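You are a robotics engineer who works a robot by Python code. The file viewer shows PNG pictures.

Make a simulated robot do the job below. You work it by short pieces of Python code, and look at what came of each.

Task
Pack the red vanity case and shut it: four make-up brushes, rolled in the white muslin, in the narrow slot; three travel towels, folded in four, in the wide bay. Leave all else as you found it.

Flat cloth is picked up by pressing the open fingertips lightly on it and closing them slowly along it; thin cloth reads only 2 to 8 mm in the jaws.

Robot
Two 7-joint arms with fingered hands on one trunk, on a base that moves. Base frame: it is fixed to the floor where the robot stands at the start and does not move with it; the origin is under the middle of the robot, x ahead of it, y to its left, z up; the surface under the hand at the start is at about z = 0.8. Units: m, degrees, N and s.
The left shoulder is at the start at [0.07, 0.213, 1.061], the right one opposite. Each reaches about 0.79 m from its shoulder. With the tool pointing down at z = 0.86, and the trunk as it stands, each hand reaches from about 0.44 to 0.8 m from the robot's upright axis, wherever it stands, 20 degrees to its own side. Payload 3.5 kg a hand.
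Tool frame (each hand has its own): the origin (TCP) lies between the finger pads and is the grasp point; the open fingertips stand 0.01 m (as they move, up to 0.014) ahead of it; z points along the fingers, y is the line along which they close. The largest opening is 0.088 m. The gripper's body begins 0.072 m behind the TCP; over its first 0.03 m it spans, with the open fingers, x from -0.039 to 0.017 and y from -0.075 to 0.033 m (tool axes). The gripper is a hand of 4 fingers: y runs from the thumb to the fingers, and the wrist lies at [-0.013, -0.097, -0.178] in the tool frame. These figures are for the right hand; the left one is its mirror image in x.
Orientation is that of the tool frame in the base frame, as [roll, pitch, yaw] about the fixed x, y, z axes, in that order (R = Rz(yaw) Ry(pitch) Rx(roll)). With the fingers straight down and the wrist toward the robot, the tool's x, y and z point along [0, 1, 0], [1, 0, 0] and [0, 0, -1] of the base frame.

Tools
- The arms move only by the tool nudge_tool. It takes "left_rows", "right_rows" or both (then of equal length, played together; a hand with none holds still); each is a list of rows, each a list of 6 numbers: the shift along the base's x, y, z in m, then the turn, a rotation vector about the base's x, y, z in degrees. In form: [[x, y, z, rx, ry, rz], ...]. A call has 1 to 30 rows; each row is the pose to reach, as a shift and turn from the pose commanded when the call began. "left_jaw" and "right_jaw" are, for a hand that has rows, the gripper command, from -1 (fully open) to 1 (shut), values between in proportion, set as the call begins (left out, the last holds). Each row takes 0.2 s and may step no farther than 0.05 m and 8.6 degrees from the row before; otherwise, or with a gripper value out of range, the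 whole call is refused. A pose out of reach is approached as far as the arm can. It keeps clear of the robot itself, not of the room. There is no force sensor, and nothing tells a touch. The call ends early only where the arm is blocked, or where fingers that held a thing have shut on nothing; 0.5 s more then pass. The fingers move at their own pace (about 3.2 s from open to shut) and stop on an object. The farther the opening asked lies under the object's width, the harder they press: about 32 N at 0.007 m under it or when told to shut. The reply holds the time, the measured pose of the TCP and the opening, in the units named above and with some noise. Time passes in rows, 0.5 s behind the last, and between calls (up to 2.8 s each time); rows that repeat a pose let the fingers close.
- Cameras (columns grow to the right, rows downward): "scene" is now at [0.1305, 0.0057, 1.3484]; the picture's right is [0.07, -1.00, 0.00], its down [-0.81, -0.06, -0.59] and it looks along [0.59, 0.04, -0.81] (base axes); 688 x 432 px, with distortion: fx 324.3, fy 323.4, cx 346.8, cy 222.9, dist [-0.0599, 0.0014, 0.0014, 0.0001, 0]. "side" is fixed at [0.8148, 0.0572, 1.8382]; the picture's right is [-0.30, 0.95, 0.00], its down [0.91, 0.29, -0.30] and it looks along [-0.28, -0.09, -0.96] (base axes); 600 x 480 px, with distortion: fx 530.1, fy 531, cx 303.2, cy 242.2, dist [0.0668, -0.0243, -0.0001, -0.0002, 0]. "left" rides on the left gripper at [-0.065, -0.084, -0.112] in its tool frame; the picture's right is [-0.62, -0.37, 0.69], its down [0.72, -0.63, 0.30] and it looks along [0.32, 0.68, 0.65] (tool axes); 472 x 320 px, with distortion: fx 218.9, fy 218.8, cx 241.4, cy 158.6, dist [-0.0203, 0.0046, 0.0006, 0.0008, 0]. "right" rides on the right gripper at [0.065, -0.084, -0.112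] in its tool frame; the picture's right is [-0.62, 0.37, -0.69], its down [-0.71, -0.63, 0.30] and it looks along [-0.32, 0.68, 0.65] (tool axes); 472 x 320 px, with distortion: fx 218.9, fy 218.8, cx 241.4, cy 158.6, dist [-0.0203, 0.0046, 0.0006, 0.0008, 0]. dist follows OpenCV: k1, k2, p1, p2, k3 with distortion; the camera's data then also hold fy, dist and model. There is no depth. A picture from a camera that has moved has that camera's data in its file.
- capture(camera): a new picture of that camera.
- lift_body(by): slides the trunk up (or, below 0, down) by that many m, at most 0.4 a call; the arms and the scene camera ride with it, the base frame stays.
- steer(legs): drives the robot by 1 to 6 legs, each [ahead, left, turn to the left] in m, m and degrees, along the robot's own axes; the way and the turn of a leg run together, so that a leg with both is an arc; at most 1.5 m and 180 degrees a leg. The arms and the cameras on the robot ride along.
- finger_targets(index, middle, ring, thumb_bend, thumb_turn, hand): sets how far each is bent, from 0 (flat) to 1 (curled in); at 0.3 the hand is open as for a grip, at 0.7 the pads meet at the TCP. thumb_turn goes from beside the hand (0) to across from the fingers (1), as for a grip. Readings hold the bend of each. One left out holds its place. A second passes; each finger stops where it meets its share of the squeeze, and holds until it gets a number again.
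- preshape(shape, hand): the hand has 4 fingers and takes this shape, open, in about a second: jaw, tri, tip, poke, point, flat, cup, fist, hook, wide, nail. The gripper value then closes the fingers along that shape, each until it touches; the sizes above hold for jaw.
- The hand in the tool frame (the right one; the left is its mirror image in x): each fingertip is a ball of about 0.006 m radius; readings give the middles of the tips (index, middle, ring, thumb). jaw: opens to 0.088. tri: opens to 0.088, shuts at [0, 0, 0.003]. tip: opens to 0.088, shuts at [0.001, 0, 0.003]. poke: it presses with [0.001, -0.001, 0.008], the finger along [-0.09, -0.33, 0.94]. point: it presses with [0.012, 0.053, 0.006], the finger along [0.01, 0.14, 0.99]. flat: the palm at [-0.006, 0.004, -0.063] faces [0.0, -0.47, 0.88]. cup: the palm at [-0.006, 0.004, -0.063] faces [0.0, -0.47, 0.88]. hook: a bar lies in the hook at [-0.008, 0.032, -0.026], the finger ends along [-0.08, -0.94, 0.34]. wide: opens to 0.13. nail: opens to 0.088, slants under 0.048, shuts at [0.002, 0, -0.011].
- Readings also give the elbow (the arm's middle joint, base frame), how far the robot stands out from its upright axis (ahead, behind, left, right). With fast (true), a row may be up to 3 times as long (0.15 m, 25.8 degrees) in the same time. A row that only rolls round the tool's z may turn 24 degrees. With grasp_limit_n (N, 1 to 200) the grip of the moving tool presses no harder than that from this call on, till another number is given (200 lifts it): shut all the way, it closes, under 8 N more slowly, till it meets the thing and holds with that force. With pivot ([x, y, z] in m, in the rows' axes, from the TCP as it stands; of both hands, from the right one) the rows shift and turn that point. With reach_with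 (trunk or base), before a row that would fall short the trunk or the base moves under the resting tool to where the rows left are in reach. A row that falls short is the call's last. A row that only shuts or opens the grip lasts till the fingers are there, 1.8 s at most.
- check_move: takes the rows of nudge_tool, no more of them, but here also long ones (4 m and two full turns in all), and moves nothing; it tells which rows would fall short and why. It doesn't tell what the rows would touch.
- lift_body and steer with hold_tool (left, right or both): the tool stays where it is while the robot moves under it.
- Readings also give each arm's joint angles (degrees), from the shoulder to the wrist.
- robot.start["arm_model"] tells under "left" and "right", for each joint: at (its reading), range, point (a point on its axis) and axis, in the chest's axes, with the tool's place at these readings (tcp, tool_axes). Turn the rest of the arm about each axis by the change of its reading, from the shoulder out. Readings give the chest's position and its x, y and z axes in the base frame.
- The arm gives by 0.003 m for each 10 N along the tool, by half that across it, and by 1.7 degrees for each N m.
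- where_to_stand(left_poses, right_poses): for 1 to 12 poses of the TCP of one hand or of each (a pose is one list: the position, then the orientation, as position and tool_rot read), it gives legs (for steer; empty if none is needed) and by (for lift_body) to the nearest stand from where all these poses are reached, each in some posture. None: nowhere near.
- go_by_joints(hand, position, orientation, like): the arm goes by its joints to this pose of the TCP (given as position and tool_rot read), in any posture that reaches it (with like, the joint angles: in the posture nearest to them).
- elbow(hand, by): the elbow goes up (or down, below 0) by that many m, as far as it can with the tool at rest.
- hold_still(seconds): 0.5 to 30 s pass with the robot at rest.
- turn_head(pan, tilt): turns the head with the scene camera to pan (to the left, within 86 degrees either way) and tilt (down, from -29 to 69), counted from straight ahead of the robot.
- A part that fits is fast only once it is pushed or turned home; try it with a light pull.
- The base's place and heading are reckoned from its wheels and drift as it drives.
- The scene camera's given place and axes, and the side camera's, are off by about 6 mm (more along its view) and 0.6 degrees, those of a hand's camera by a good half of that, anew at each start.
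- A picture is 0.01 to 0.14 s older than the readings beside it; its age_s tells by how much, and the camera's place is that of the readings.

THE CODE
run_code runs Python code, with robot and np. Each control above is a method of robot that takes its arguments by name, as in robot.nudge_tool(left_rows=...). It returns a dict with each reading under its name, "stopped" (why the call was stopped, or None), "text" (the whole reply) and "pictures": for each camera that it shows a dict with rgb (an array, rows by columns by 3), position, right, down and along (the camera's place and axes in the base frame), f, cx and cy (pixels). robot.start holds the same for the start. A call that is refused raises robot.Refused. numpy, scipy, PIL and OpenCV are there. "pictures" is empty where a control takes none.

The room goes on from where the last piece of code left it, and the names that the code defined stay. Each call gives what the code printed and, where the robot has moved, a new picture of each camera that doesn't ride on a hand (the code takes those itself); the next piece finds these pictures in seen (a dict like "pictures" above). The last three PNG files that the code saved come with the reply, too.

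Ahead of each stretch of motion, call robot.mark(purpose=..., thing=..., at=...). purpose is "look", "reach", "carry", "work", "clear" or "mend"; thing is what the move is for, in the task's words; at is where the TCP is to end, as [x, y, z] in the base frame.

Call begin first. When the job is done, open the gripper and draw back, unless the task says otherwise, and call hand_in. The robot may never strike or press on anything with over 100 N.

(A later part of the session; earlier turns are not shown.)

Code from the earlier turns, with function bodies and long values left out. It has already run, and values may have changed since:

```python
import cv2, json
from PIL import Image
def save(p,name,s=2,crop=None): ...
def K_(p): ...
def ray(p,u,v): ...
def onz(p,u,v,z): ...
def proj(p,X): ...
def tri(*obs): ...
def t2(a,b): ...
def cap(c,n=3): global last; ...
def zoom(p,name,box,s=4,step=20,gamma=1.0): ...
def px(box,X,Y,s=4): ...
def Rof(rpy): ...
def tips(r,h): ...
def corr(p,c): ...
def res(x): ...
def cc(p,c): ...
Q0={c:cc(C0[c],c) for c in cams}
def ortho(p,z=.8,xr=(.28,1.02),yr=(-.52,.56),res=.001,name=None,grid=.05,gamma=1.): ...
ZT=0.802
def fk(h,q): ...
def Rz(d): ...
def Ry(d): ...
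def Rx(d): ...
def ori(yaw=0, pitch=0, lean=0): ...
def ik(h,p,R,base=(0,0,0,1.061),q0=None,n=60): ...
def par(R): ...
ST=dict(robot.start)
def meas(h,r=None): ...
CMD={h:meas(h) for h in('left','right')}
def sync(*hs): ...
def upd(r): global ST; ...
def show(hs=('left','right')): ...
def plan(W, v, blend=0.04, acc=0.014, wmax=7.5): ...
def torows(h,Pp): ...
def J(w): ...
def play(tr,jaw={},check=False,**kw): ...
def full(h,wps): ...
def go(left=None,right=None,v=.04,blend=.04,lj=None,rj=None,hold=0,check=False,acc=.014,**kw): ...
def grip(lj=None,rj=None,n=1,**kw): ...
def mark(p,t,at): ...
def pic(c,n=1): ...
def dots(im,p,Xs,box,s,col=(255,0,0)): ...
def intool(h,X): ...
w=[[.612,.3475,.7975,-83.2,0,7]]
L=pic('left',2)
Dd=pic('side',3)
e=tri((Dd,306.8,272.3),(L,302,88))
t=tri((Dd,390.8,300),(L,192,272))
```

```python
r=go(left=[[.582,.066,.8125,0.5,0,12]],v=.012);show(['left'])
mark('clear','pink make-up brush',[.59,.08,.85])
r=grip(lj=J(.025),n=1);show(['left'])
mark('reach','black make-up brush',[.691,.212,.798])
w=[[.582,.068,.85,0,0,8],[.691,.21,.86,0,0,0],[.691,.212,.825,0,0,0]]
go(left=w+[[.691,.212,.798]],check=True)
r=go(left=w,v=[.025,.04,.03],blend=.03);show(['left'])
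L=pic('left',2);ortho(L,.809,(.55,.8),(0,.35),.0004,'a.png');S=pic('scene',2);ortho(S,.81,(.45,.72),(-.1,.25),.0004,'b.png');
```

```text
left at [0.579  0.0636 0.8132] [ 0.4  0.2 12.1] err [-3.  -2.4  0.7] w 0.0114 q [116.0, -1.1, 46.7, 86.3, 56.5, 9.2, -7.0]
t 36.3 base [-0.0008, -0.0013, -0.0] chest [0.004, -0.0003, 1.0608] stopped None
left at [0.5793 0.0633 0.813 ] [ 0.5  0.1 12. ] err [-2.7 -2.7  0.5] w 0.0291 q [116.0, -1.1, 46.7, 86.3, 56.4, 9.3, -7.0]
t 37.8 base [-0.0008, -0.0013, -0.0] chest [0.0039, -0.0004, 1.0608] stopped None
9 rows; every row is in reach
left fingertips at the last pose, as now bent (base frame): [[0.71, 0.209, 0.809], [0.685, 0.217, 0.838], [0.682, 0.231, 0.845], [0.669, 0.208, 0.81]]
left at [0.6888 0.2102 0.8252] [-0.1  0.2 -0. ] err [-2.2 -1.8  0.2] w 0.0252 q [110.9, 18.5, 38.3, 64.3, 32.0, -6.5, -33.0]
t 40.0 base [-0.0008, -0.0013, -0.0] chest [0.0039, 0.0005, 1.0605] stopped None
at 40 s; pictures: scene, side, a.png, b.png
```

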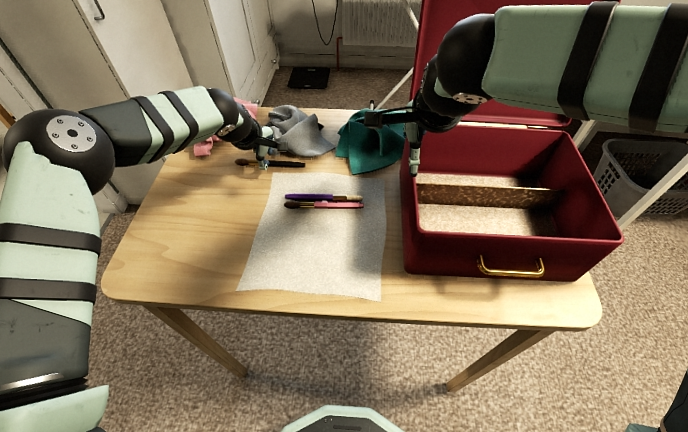

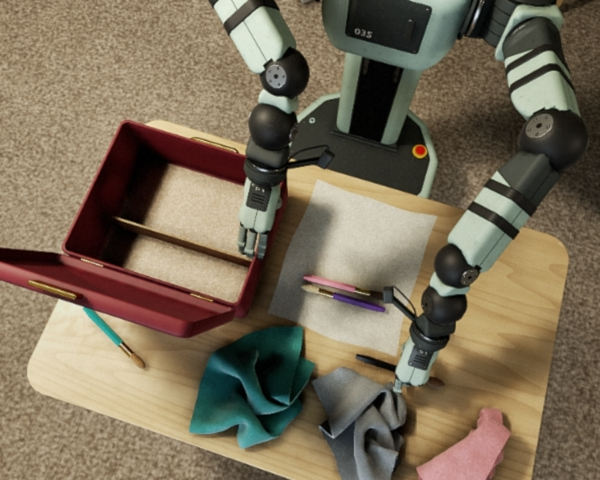

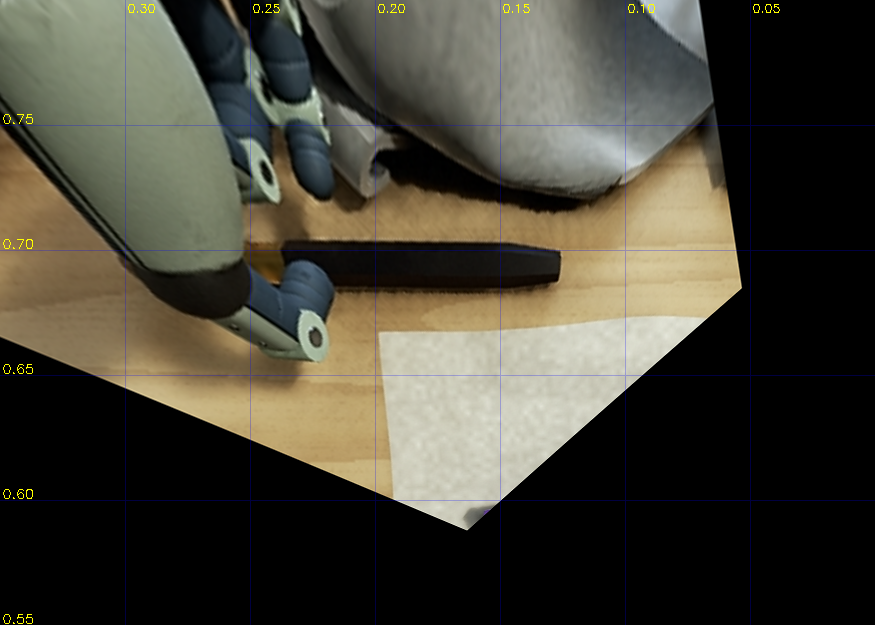

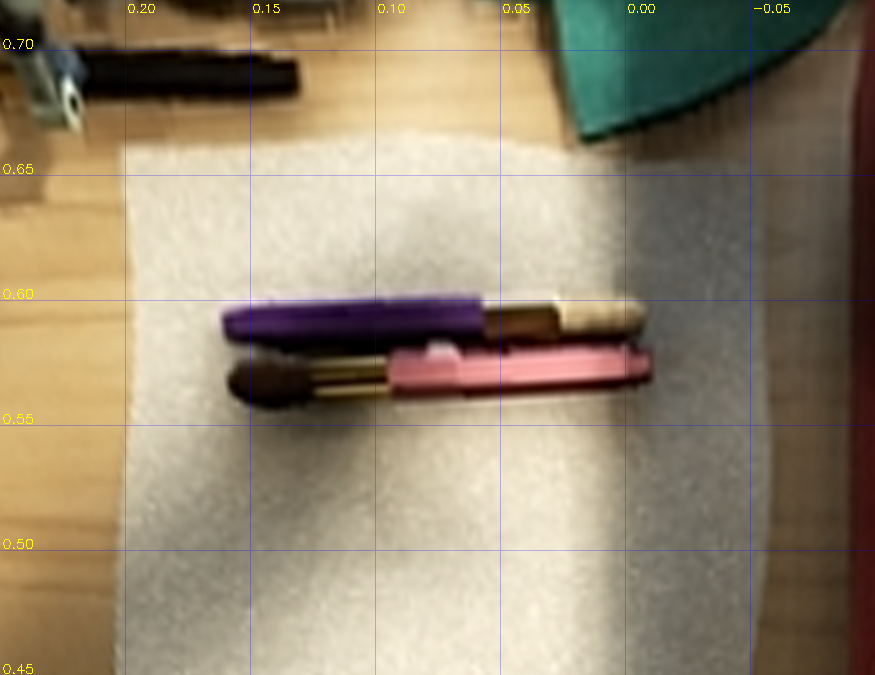

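```python
CMD['left'][:3]+=[-.0023,-.002,.0003]
r=go(left=[[.6945,.215,.798]],v=.012);show(['left'])
r=grip(lj=1,n=2,grasp_limit_n=5);show(['left'])
mark('carry','black make-up brush',[.555,.075,.81])
r=go(left=[[.692,.215,.84],[.56,.085,.845,2,0,0],[.555,.076,.822,2,0,0]],v=[.009,.035,.02],blend=.02);show(['left']);print(ST['left_fingertips'])
L=pic('left',2);Dd=pic('side',3);zoom(L,'a.png',(130,40,430,300),3);zoom(Dd,'b.png',(285,245,410,320),8,step=10,gamma=.7);
```

```text
left at [0.6947 0.2151 0.7999] [-0.  0.  0.] err [0.2 0.1 1.9] w 0.0252 q [106.8, 17.7, 37.5, 60.5, 29.3, -6.3, -33.6]
t 41.0 base [-0.0008, -0.0013, -0.0] chest [0.0033, 0.0003, 1.0608] stopped None
left at [0.6947 0.2149 0.7989] [-0.   0.1  0. ] err [ 0.2 -0.1  0.9] w 0.0138 q [106.8, 17.7, 37.5, 60.5, 29.3, -6.4, -33.6]
t 42.5 base [-0.0008, -0.0013, -0.0] chest [0.0037, 0.0003, 1.0607] stopped None
left at [0.5541 0.0758 0.8215] [2.  0.1 0.1] err [-0.9 -0.2 -0.5] w 0.0133 q [118.2, 12.1, 49.8, 100.3, 50.9, 15.5, -2.4]
t 45.3 base [-0.0008, -0.0013, -0.0] chest [0.0035, 0.0, 1.0613] stopped None
[[-0.0032, 0.0115, -0.0107], [0.007, -0.0023, -0.0475], [0.0216, -0.0054, -0.0537], [-0.0019, -0.0141, -0.0122]]
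at 45 s; pictures: scene, side, a.png, b.png
```

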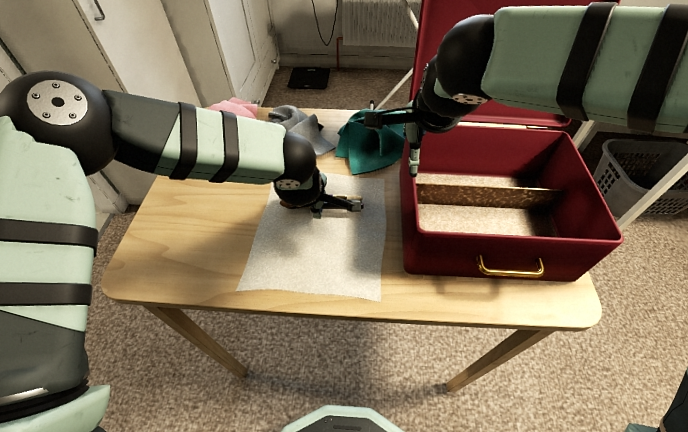

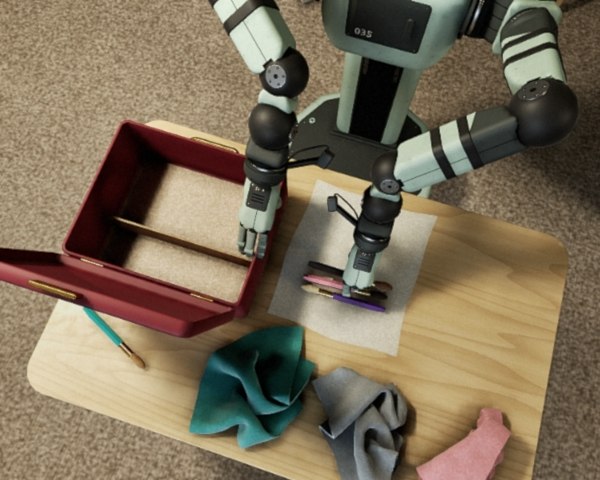

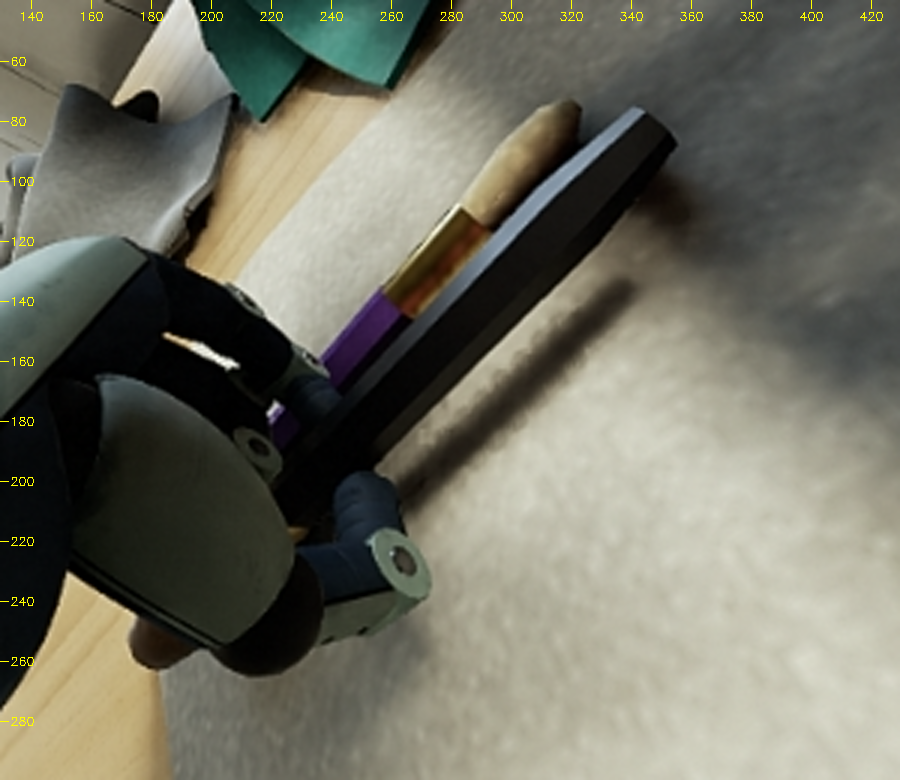

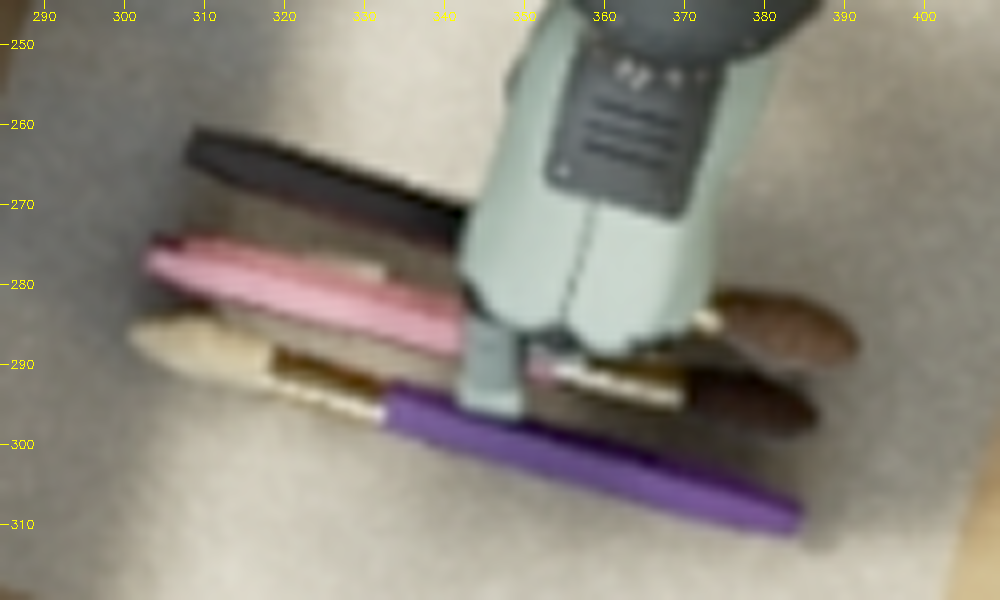

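```python
bk=(onz(Dd,308,262.5,.833)+onz(Dd,392,288,.833))/2;pk=(onz(Dd,303,277,.811)+onz(Dd,386.5,296.3,.811))/2;print(bk,pk)
c=CMD['left'];tg=[c[0]+pk[0]-.0165-bk[0],c[1]+.073-bk[1],.812,4.5,0,0];print(tg)
r=go(left=[tg],v=.012)
mark('clear','black make-up brush',[.45,.22,1.02])
r=grip(lj=J(.025),n=1)
wl=[[tg[0],tg[1],.87],[.45,.22,1.02,0,0,0]];wr=[[.54,-.10,1.01],[.44,-.30,1.03,20,0,0]]
go(left=wl,right=wr,check=True)
r=go(left=wl,right=wr,v=[.03,.045],blend=.04);show()
Rr=pic('right',2);zoom(Rr,'a.png',(0,0,472,320),2.5);
```

```text
[0.54981511 0.07583446 0.833     ] [0.56938011 0.0729116  0.811     ]
[np.float64(0.5580650016438045), np.float64(0.07316553854581553), 0.812, 4.5, 0, 0]
10 rows; every row is in reach
left fingertips at the last pose, as now bent (base frame): [[0.468, 0.218, 1.031], [0.447, 0.227, 1.061], [0.444, 0.241, 1.068], [0.431, 0.218, 1.031]]
right fingertips at the last pose, as now bent (base frame): [[0.483, -0.279, 1.028], [0.489, -0.292, 1.027], [0.494, -0.305, 1.03], [0.392, -0.317, 1.029]]
left at [0.4498 0.22   1.0198] [ 0.2 -0.1  0. ] err [-0.2  0.  -0.2] w 0.025 q [156.8, 47.0, 53.1, 124.9, 67.3, -8.2, -16.7]
right at [ 0.4379 -0.3005  1.0309] [19.8 -0.2  0. ] err [-2.1 -0.5  0.9] w 0.0876 q [162.3, 67.1, 50.3, 116.8, 70.3, -17.7, -58.1]
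t 50.5 base [-0.0008, -0.0013, -0.0] chest [0.0023, -0.0004, 1.0601] stopped None
at 51 s; pictures: scene, side, a.png
```

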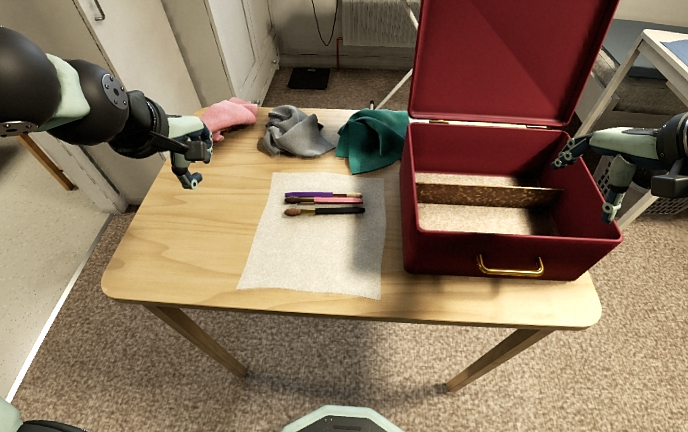

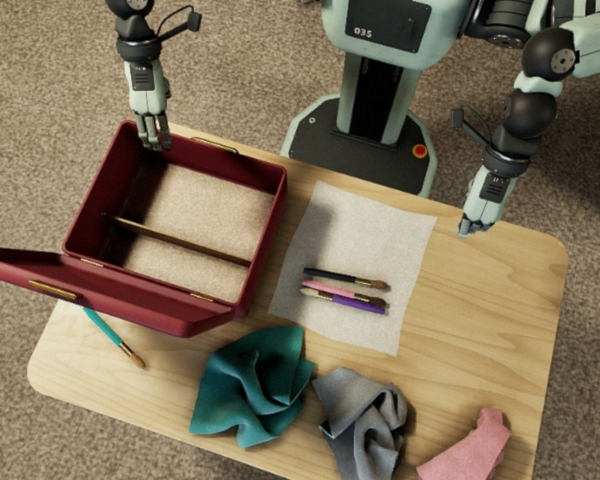

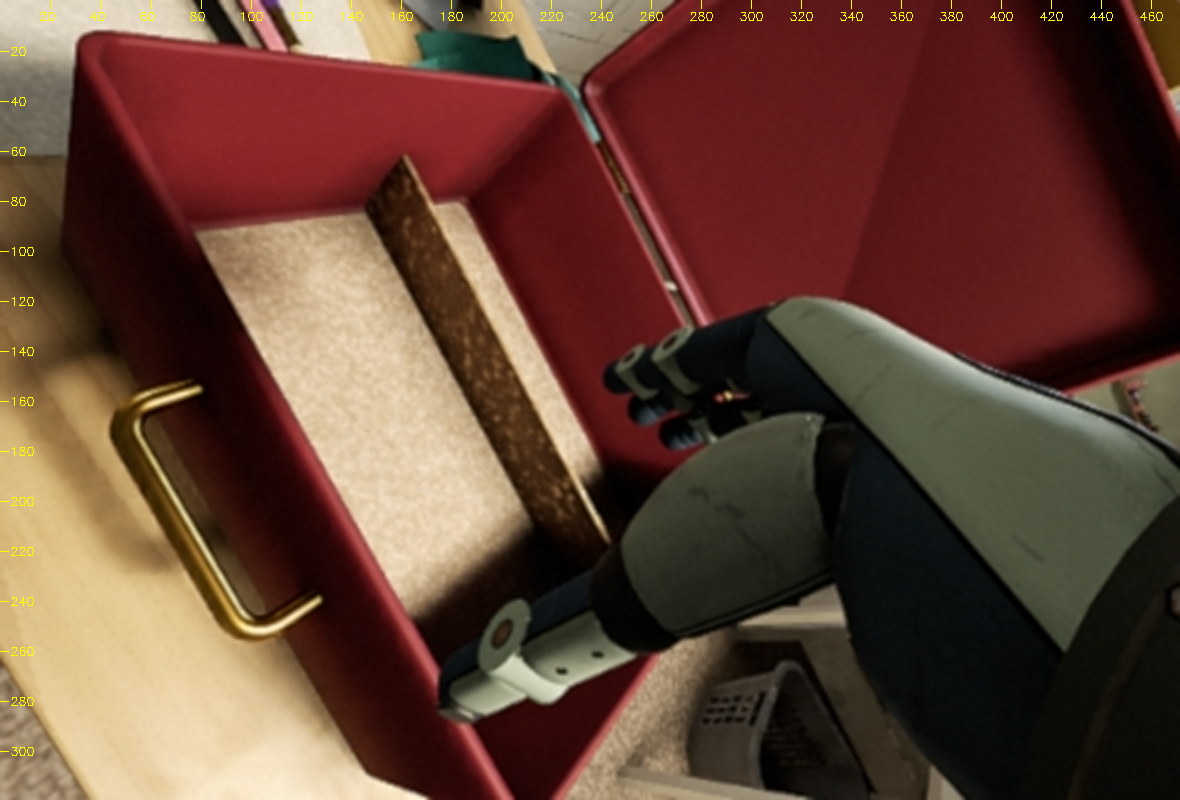

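```python
S=pic('scene',2)
print('foot',onz(Rr,249,308,0).round(2),'basket',onz(Rr,277,300,0).round(2))
for z in(.7,.8,.9,1.0): print(z,onz(S,645,31,z).round(2),onz(S,688,70,z).round(2))
# rough collision model
def boxd(Pn,c,R,hs):
    q=np.abs((Pn-c)@R)-hs;return np.linalg.norm(np.maximum(q,0),axis=1)+np.minimum(q.max(1),0)
def obst(lid=105):
    O={'front':([.4235,-.2535,.871],np.eye(3),[.0035,.162,.069]),'back':([.685,-.2535,.871],np.eye(3),[.0035,.162,.069]),
       'lwall':([.554,-.095,.871],np.eye(3),[.134,.0035,.069]),'rwall':([.554,-.412,.871],np.eye(3),[.134,.0035,.069]),
       'div':([.586,-.2535,.83],np.eye(3),[.003,.16,.028]),'table':([.63,.015,.79],np.eye(3),[.298,.467,.012])}
    R=Ry(lid);O['lid']=(np.array([.69,-.2535,.943])+R@[-.136,0,.013],R,[.134,.162,.013]);return O
def spheres(h,p,R,pts=None,tipsz=True):
    sg=1 if h=='right' else -1
    T=[([0,0.0,-.012],.012,'tip'),([-.009,.02,-.035],.026,'fing'),([0,-.025,-.03],.013,'thumb'),([0,-.035,-.06],.02,'thumb2'),([-.01,.005,-.07],.03,'palm'),([-.01,-.025,-.10],.034,'body'),([-.012,-.055,-.125],.044,'flange'),([.065,-.084,-.112],.024,'cam'),([.035,-.075,-.125],.015,'camarm'),([-.013,-.097,-.178],.046,'wrist')]
    Sp=[(np.array(p)+R@(np.array(a)*[sg,1,1]),r,n) for a,r,n in T]
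    if pts is not None:
        for t in np.linspace(0,1,6): Sp.append((pts[4]*(1-t)+pts[3]*t,.052,'fore'))
        for t in np.linspace(0,1,5): Sp.append((pts[3]*(1-t)+pts[1]*t,.06,'upper'))
    return Sp
def clear(h,pose,pts=None,lid=105,skip=('tip',),n=3):
    Sp=[s for s in spheres(h,pose[:3],ori(*pose[3:]),pts) if s[2] not in skip];Pn=np.array([s[0] for s in Sp]);rr=np.array([s[1] for s in Sp]);out=[]
    for k,(c,R,hs) in obst(lid).items():
        d=boxd(Pn,np.array(c),R,np.array(hs))-rr;i=d.argmin();out.append((round(float(d[i]),3),k,Sp[i][2]))
    return sorted(out)[:n]
base=(.44,-.79,68,1.15);q=ST['right_joint angles']
for pose in[[.88,-.5,1.12,88,0,0],[.86,-.44,1.0,130,0,-5],[.80,-.33,.9,155,0,-10],[.793,-.322,.83,155,0,-10],[.793,-.322,.798,155,0,-10]]:
    q,e,pts=ik('right',pose[:3],ori(*pose[3:]),base,q);print(q.round(),round(e,4),clear('right',np.array(pose),pts))
def leg(a,b):
    th=np.radians(b[2]-a[2]);d=Rz(a[2])[:2,:2].T@(np.array(b[:2])-a[:2])
    M=np.eye(2) if abs(th)<1e-6 else np.array([[np.sin(th),-(1-np.cos(th))],[1-np.cos(th),np.sin(th)]])/th
    return [float(x) for x in np.linalg.solve(M,d)]+[float(b[2]-a[2])]
print(leg([0,0,0],[-.02,-.56,10]),leg([-.02,-.56,10],[.44,-.79,68]))
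```

```text
foot [ 1.08 -1.23  0.  ] basket [ 1.31 -1.41  0.  ]
0.7 [ 1.91 -1.43  0.7 ] [ 1.53 -1.43  0.7 ]
0.8 [ 1.64 -1.21  0.8 ] [ 1.31 -1.21  0.8 ]
0.9 [ 1.36 -0.98  0.9 ] [ 1.09 -0.98  0.9 ]
1.0 [ 1.08 -0.76  1.  ] [ 0.88 -0.76  1.  ]
[162.  67.  50. 117.  70. -18. -58.] 0.0 [(0.102, 'lid', 'palm'), (0.276, 'back', 'fing'), (0.276, 'rwall', 'fing')]
[ 138.   62.   43.  108.   41.  -25. -100.] 0.0 [(0.076, 'lid', 'palm'), (0.163, 'back', 'fing'), (0.164, 'rwall', 'fing')]
[ 111.   36.   45.   84.   19.  -33. -115.] 0.0002 [(0.038, 'lid', 'palm'), (0.069, 'back', 'fing'), (0.105, 'rwall', 'fing')]
[ 101.   32.   45.   77.   14.  -30. -117.] 0.0002 [(0.038, 'table', 'fing'), (0.051, 'lid', 'palm'), (0.062, 'back', 'fing')]
[  96.   31.   45.   74.   11.  -29. -118.] 0.0 [(0.006, 'table', 'fing'), (0.062, 'back', 'fing'), (0.07, 'lid', 'palm')]
[-0.06881842369167589, -0.5568324005513723, 10.0] [0.2221060246205022, -0.4888372074276067, 58.0]
at 51 s; pictures: none, as the robot has not moved
```

```python
mark('reach','teal make-up brush',[.793,-.322,.798])
r=upd(robot.lift_body(by=.09))
r=upd(robot.steer(legs=[leg([0,0,0],[-.02,-.56,10]),leg([-.02,-.56,10],[.44,-.79,68])]));print(r['text'])
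CMD['left'][3]+=68;CMD['right'][3]+=68;sync();show()
```

```text
time_s: 58.7
left_position: [0.4176, -0.3062, 1.11]
left_tool_rot: [180.0, -0.1, 157.2]
left_gripper_width: 0.025
left_shape: nail
left_bend: [0.7, 0.93, 0.95, 0.5, 1.0]
left_fingertips: [[-0.0029, 0.0181, -0.0106], [0.0063, -0.0029, -0.039], [0.0214, -0.0064, -0.0469], [-0.0016, -0.0192, -0.0111]]
left_joint angles: [156.8, 46.9, 53.0, 124.9, 67.2, -8.2, -16.7]
left_elbow: [0.1301, -0.4871, 1.3449]
right_position: [0.8917, -0.5201, 1.1203]
right_tool_rot: [179.8, -0.1, 176.8]
right_gripper_width: 0.0876
right_shape: jaw
right_bend: [0.3, 0.3, 0.3, 0.3, 0.97]
right_fingertips: [[0.0049, 0.049, 0.0016], [-0.0088, 0.0497, 0.0028], [-0.0229, 0.05, 0.0], [0.0001, -0.0503, 0.0013]]
right_joint angles: [162.0, 67.1, 50.3, 116.8, 70.2, -17.6, -58.1]
right_elbow: [0.931, -0.8738, 1.2742]
trunk travel left (down, up): [-0.714, 0.126]
robot x, y, heading: [0.4456, -0.8074, 66.8]
stands out: [0.51, 0.26, 0.49, 0.55]
chest position: [0.4448, -0.8043, 1.1507]
chest axes: [[0.391, 0.9204, -0.0026], [-0.9204, 0.391, 0.0011], [0.002, 0.0019, 1.0]]
head pan, tilt: [3.9, 53.8]
cut short: leg 2
left at [ 0.4176 -0.3062  1.11  ] [67.2 -0.   0.1] err [0. 0. 0.] w 0.025 q [156.8, 46.9, 53.0, 124.9, 67.2, -8.2, -16.7]
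right at [ 0.8917 -0.5201  1.1203] [86.8 -0.2  0.1] err [0. 0. 0.] w 0.0876 q [162.0, 67.1, 50.3, 116.8, 70.2, -17.6, -58.1]
t 58.7 base [0.4456, -0.8074, 66.8] chest [0.4448, -0.8043, 1.1507] stopped None
at 59 s; pictures: scene, side
```

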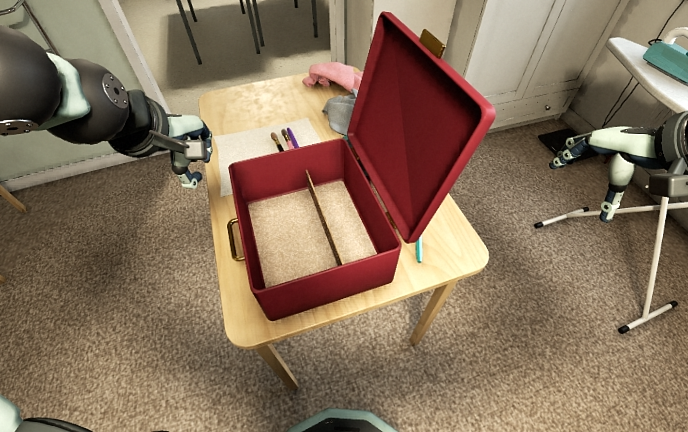

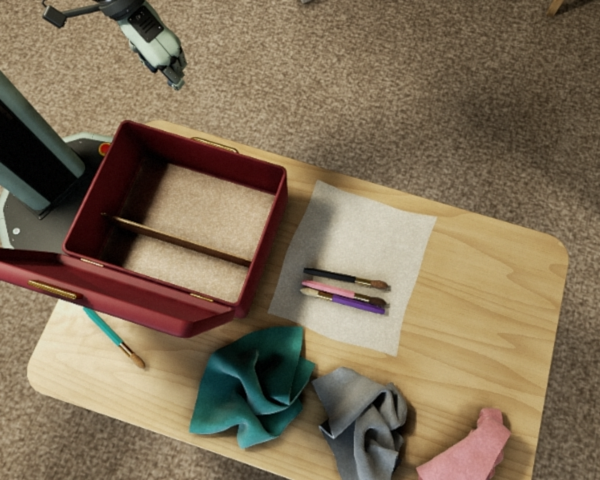

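```python
S=pic('scene',3);Dd=pic('side',3)
g=lambda p,b:cv2.cvtColor(p['rgb'][b[1]:b[3],b[0]:b[2]],cv2.COLOR_RGB2GRAY).astype(np.float32)
for b in[(20,300,180,420),(50,170,220,330),(480,300,590,470)]: print(cv2.phaseCorrelate(g(Q0['side'],b),g(Dd,b)))
ortho(S,ZT,name='a.png',res=.0008)
zoom(S,'b.png',(190,0,510,360),3.5,gamma=.8);
```

```text
((0.0027342188205352613, -0.021320845290709656), 0.9914130312204361)
((0.08034542850394644, 0.11476803017710324), 0.7288339065180884)
((0.03361036453720345, 0.022829007816469016), 0.9300390253243623)
at 59 s; pictures: a.png, b.png
```

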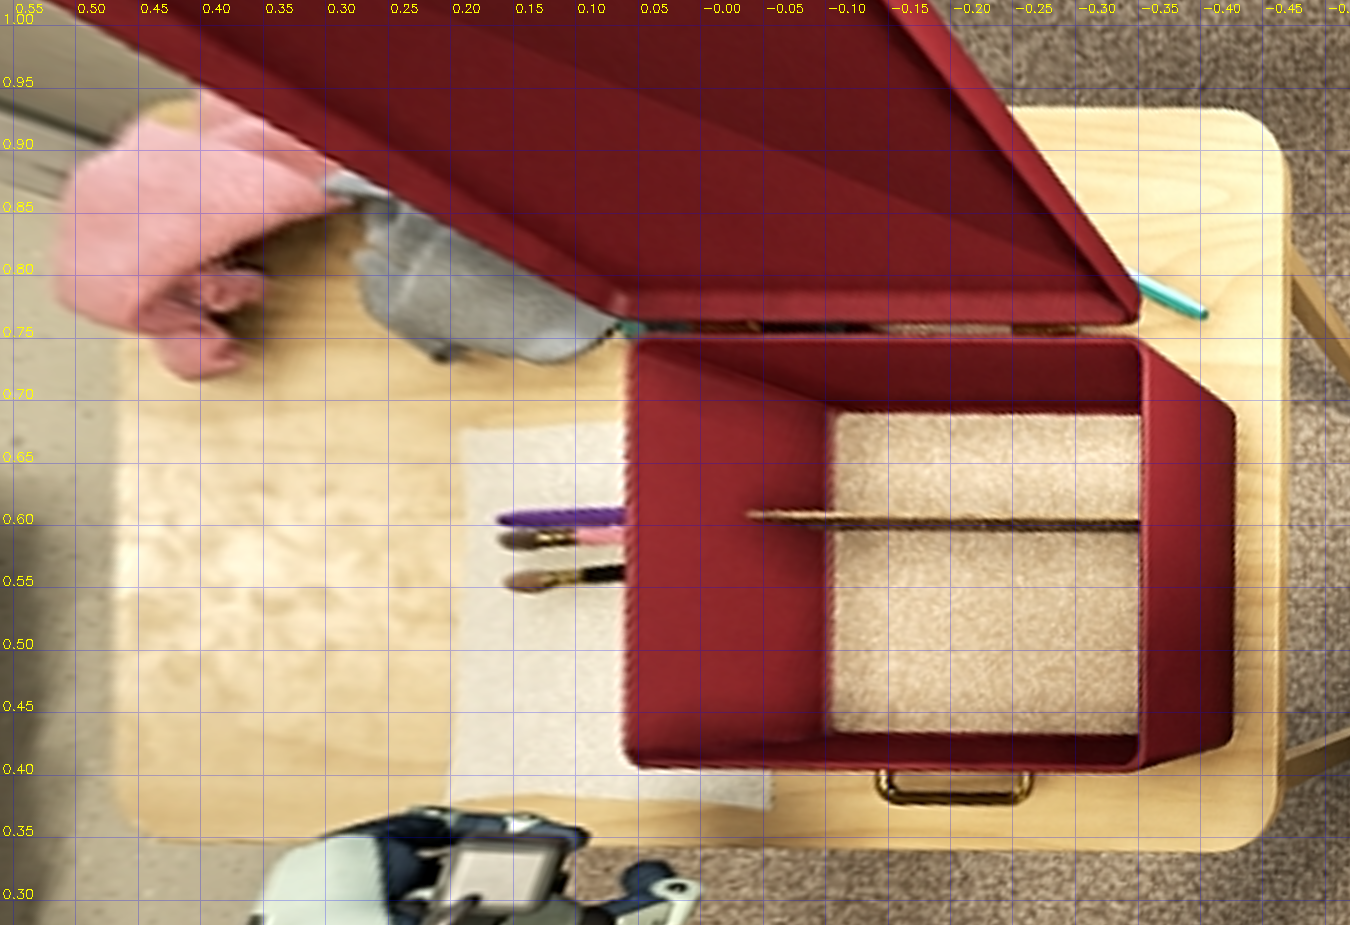

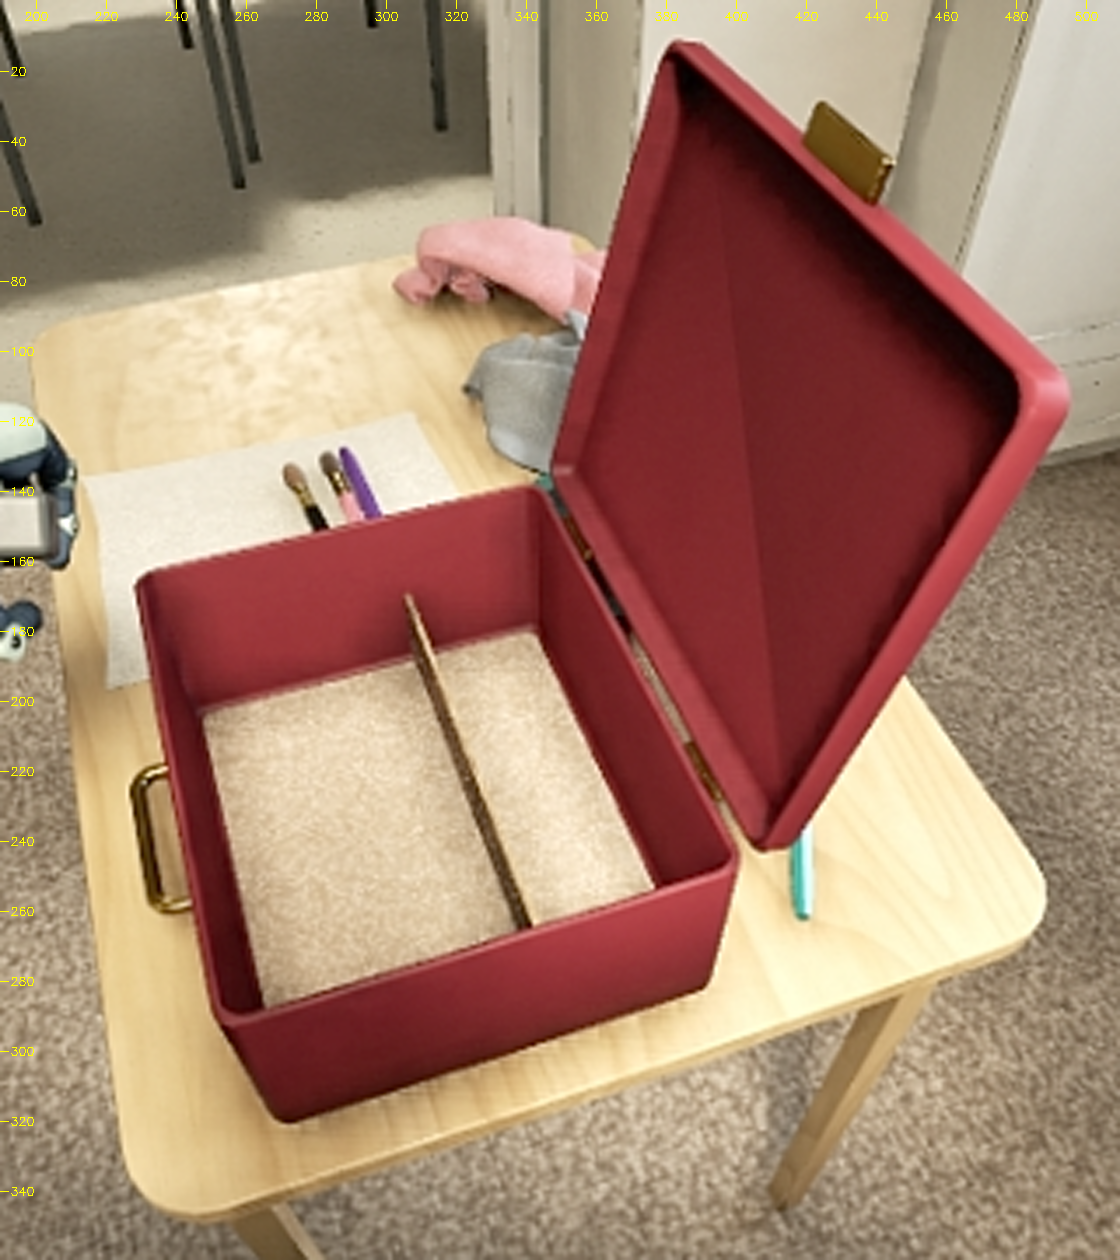

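```python
print(onz(S,419,261,.809))
r=upd(robot.preshape(shape='nail',hand='right'))
w=[[.87,-.45,1.01,130,0,-4],[.812,-.338,.90,155,0,-6],[.80,-.332,.83,155,0,-6]]
bb=(*ST['robot x, y, heading'],ST['chest position'][2]);q=ST['right_joint angles']
for pose in w+[[.8,-.332,.798,155,0,-6]]:
    q,e,pts=ik('right',pose[:3],ori(*pose[3:]),bb,q);print(q.round(),round(e,4),clear('right',np.array(pose)-[.007,-.013,0,0,0,0],pts-[.007,-.013,0]))
r=go(right=w+[[.8,-.332,.798]],check=True)
if 'every row' in r['text']:
    r=go(right=w,v=[.045,.04,.025],rj=J(.026),blend=.05);show(['right'])
    Rr=pic('right',2);ortho(Rr,.809,(.68,.95),(-.48,-.15),.0004,'a.png');zoom(Rr,'b.png',(0,0,472,320),2.5)
```

```text
[ 0.7660478  -0.40547999  0.809     ]
[136.  58.  44. 103.  40. -29. -99.] 0.0 [(0.077, 'lid', 'palm'), (0.171, 'back', 'fing'), (0.172, 'rwall', 'fing')]
[ 108.   30.   46.   74.   20.  -41. -114.] 0.0 [(0.045, 'lid', 'palm'), (0.075, 'back', 'fing'), (0.108, 'table', 'fing')]
[  98.   27.   46.   68.   15.  -38. -115.] 0.0002 [(0.038, 'table', 'fing'), (0.053, 'lid', 'palm'), (0.063, 'back', 'fing')]
[  94.   25.   46.   65.   13.  -37. -116.] 0.0 [(0.006, 'table', 'fing'), (0.063, 'back', 'fing'), (0.072, 'lid', 'palm')]
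16 rows; every row is in reach
right fingertips at the last pose, as now bent (base frame): [[0.756, -0.311, 0.796], [0.803, -0.33, 0.834], [0.812, -0.319, 0.841], [0.844, -0.353, 0.797]]
right at [ 0.7986 -0.3321  0.8303] [155.2   0.   -5.9] err [-1.4 -0.1  0.3] w 0.027 q [99.2, 28.2, 46.0, 69.9, 15.8, -37.2, -115.8]
t 63.2 base [0.4457, -0.8074, 66.8] chest [0.4439, -0.8031, 1.1501] stopped None
at 63 s; pictures: scene, side, a.png, b.png
```

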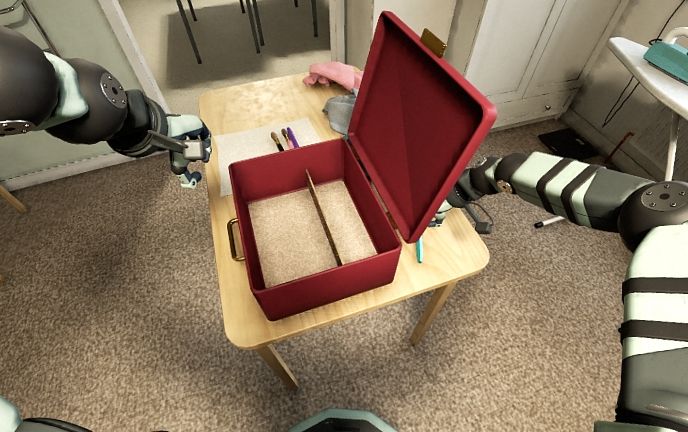

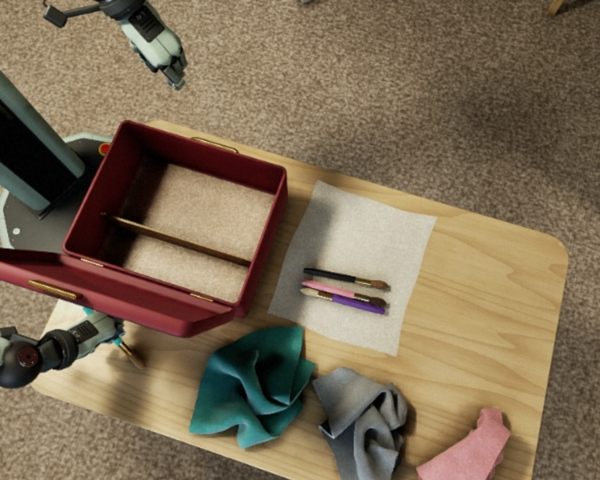

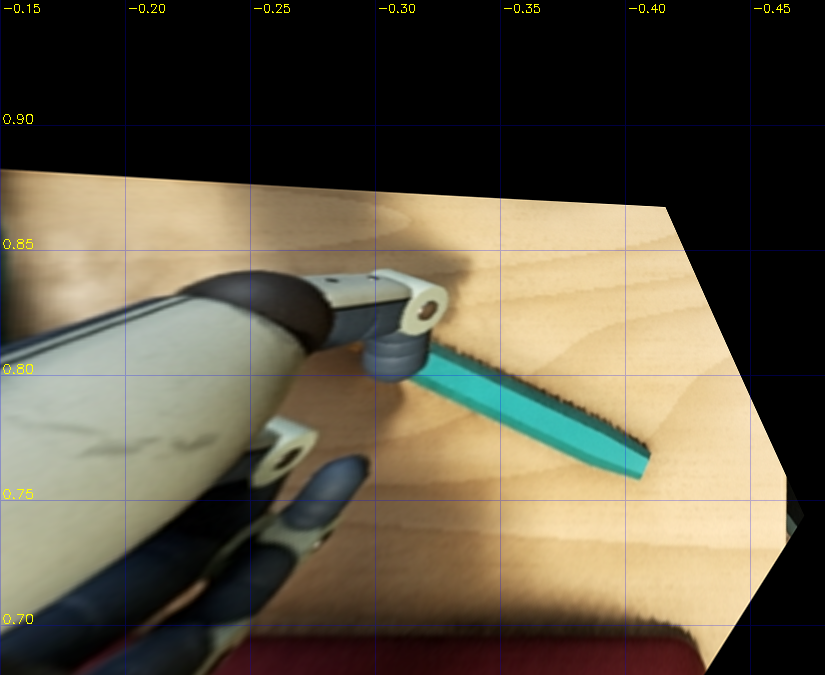

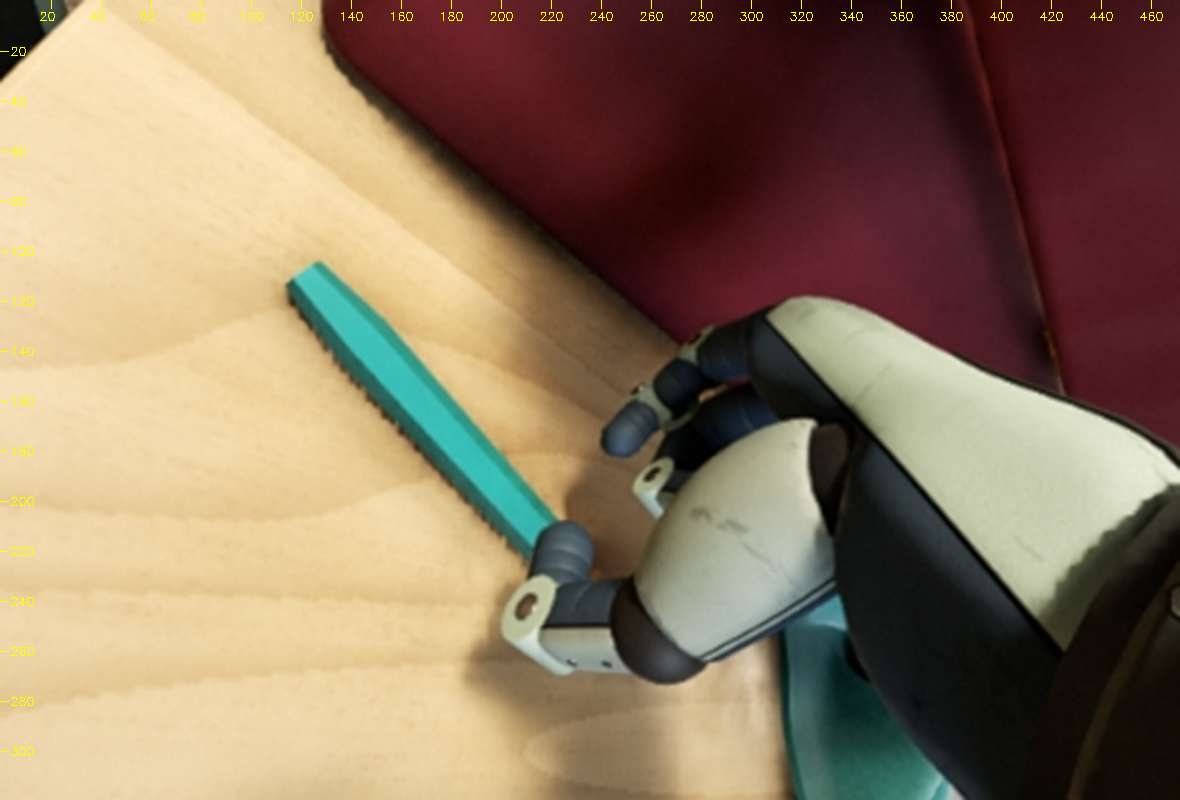

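```python
r=go(right=[[.8015,-.328,.797]],v=.012);show(['right'])
r=grip(rj=1,n=2,grasp_limit_n=5);show(['right']);print(ST['right_fingertips'])
R1=pic('right',1)
mark('carry','teal make-up brush',[.58,.073,.815])
r=go(right=[[.803,-.329,.835],[.845,-.385,.90,145,0,-5]],v=[.008,.03],blend=.02);show(['right']);print(ST['right_fingertips'])
Rr=pic('right',2)
Image.fromarray(np.r_[zoom(R1,None,(50,60,380,290),3),zoom(Rr,None,(50,60,380,290),3)]).save('a.png')
```

```text
right at [ 0.801  -0.3278  0.7975] [ 1.551e+02 -1.000e-01 -5.900e+00] err [-0.5  0.2  0.5] w 0.027 q [94.0, 25.8, 45.5, 64.1, 12.9, -38.0, -116.4]
t 64.9 base [0.4457, -0.8074, 66.8] chest [0.4439, -0.803, 1.1501] stopped None
right at [ 0.8008 -0.3279  0.7974] [ 1.552e+02 -1.000e-01 -5.900e+00] err [-0.7  0.1  0.4] w 0.0096 q [94.0, 25.8, 45.5, 64.1, 12.9, -38.0, -116.4]
t 66.6 base [0.4457, -0.8074, 66.8] chest [0.4439, -0.803, 1.1501] stopped None
[[0.0029, 0.0087, -0.0093], [-0.0069, -0.0025, -0.0448], [-0.0213, -0.007, -0.0508], [0.0021, -0.0137, -0.0118]]
right at [ 0.8446 -0.3852  0.8997] [ 1.452e+02 -1.000e-01 -5.000e+00] err [-0.4 -0.2 -0.3] w 0.0094 q [113.0, 43.8, 45.7, 87.3, 24.5, -32.1, -111.9]
t 68.7 base [0.4457, -0.8074, 66.8] chest [0.4442, -0.8034, 1.1508] stopped None
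[[0.0029, 0.0087, -0.0093], [-0.0065, -0.0033, -0.0471], [-0.0216, -0.0046, -0.0541], [0.0021, -0.0137, -0.0118]]
at 69 s; pictures: scene, side, a.png
```

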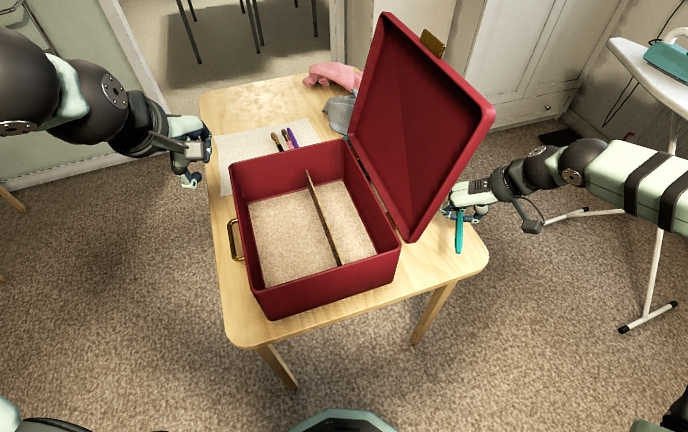

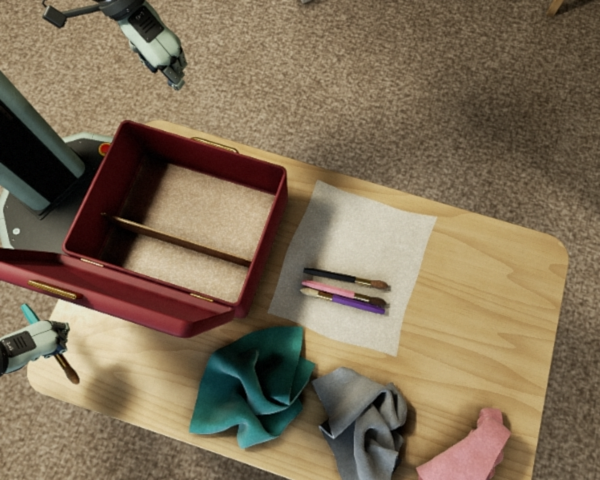

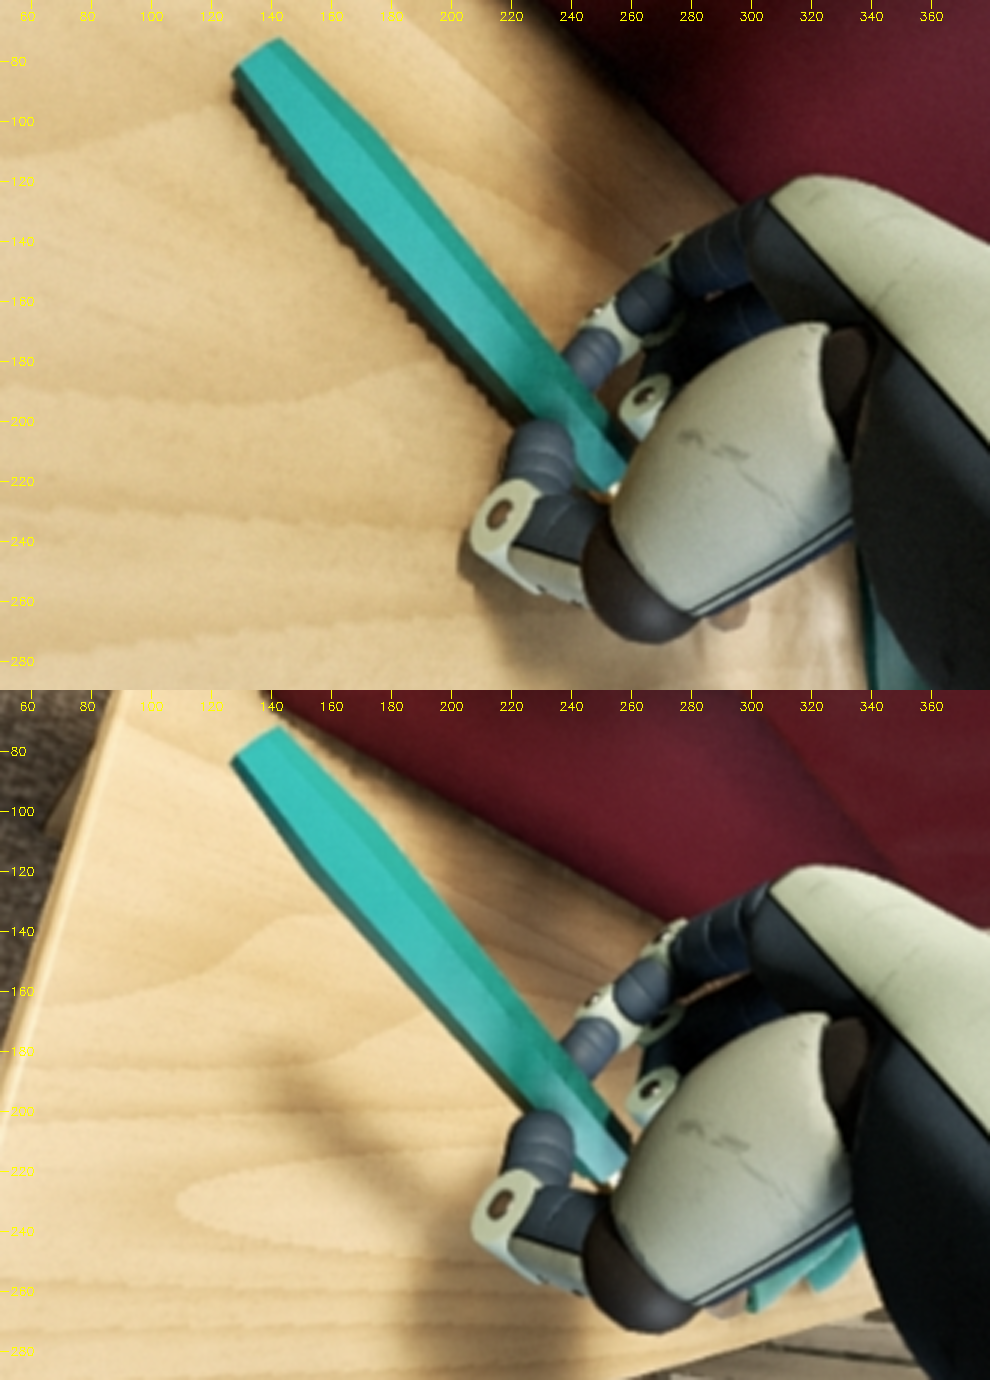

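```python
r=go(right=[[.885,-.49,1.06,95,0,-6]],v=.04);show(['right'])
b0=ST['robot x, y, heading']
r=upd(robot.steer(legs=[leg(b0,[-.06,-.56,10]),leg([-.06,-.56,10],[.03,.07,0])]));print(r['text'][-330:])
CMD['left'][3]-=67;CMD['right'][3]-=67;sync();show()
S=pic('scene',3);ortho(S,ZT,name='a.png',res=.0008);
```

```text
right at [ 0.8847 -0.4898  1.0603] [95.3 -0.2 -6. ] err [-0.3  0.2  0.3] w 0.0094 q [149.7, 66.6, 50.8, 119.9, 61.1, -7.5, -65.7]
t 71.3 base [0.4457, -0.8074, 66.8] chest [0.4443, -0.8039, 1.1512] stopped None
right_elbow: [0.182, -0.4019, 1.261]
trunk travel left (down, up): [-0.714, 0.126]
robot x, y, heading: [0.0254, 0.0685, 0.7]
stands out: [0.5, 0.26, 0.49, 0.55]
chest position: [0.0255, 0.0697, 1.1511]
chest axes: [[1.0, 0.008, -0.0019], [-0.008, 1.0, 0.0016], [0.0019, -0.0016, 1.0]]
head pan, tilt: [3.9, 53.8]
cut short: leg 1
left at [0.4712 0.2935 1.1107] [ 0.7 -0.1  0.1] err [0. 0. 0.] w 0.025 q [156.9, 47.0, 53.0, 125.1, 67.3, -8.2, -16.6]
right at [ 0.4893 -0.2093  1.0603] [28.3 -0.2 -5.9] err [0. 0. 0.] w 0.0091 q [149.8, 66.5, 50.8, 120.0, 61.3, -7.3, -65.1]
t 77.9 base [0.0254, 0.0685, 0.7] chest [0.0255, 0.0697, 1.1511] stopped None
at 78 s; pictures: scene, side, a.png
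```

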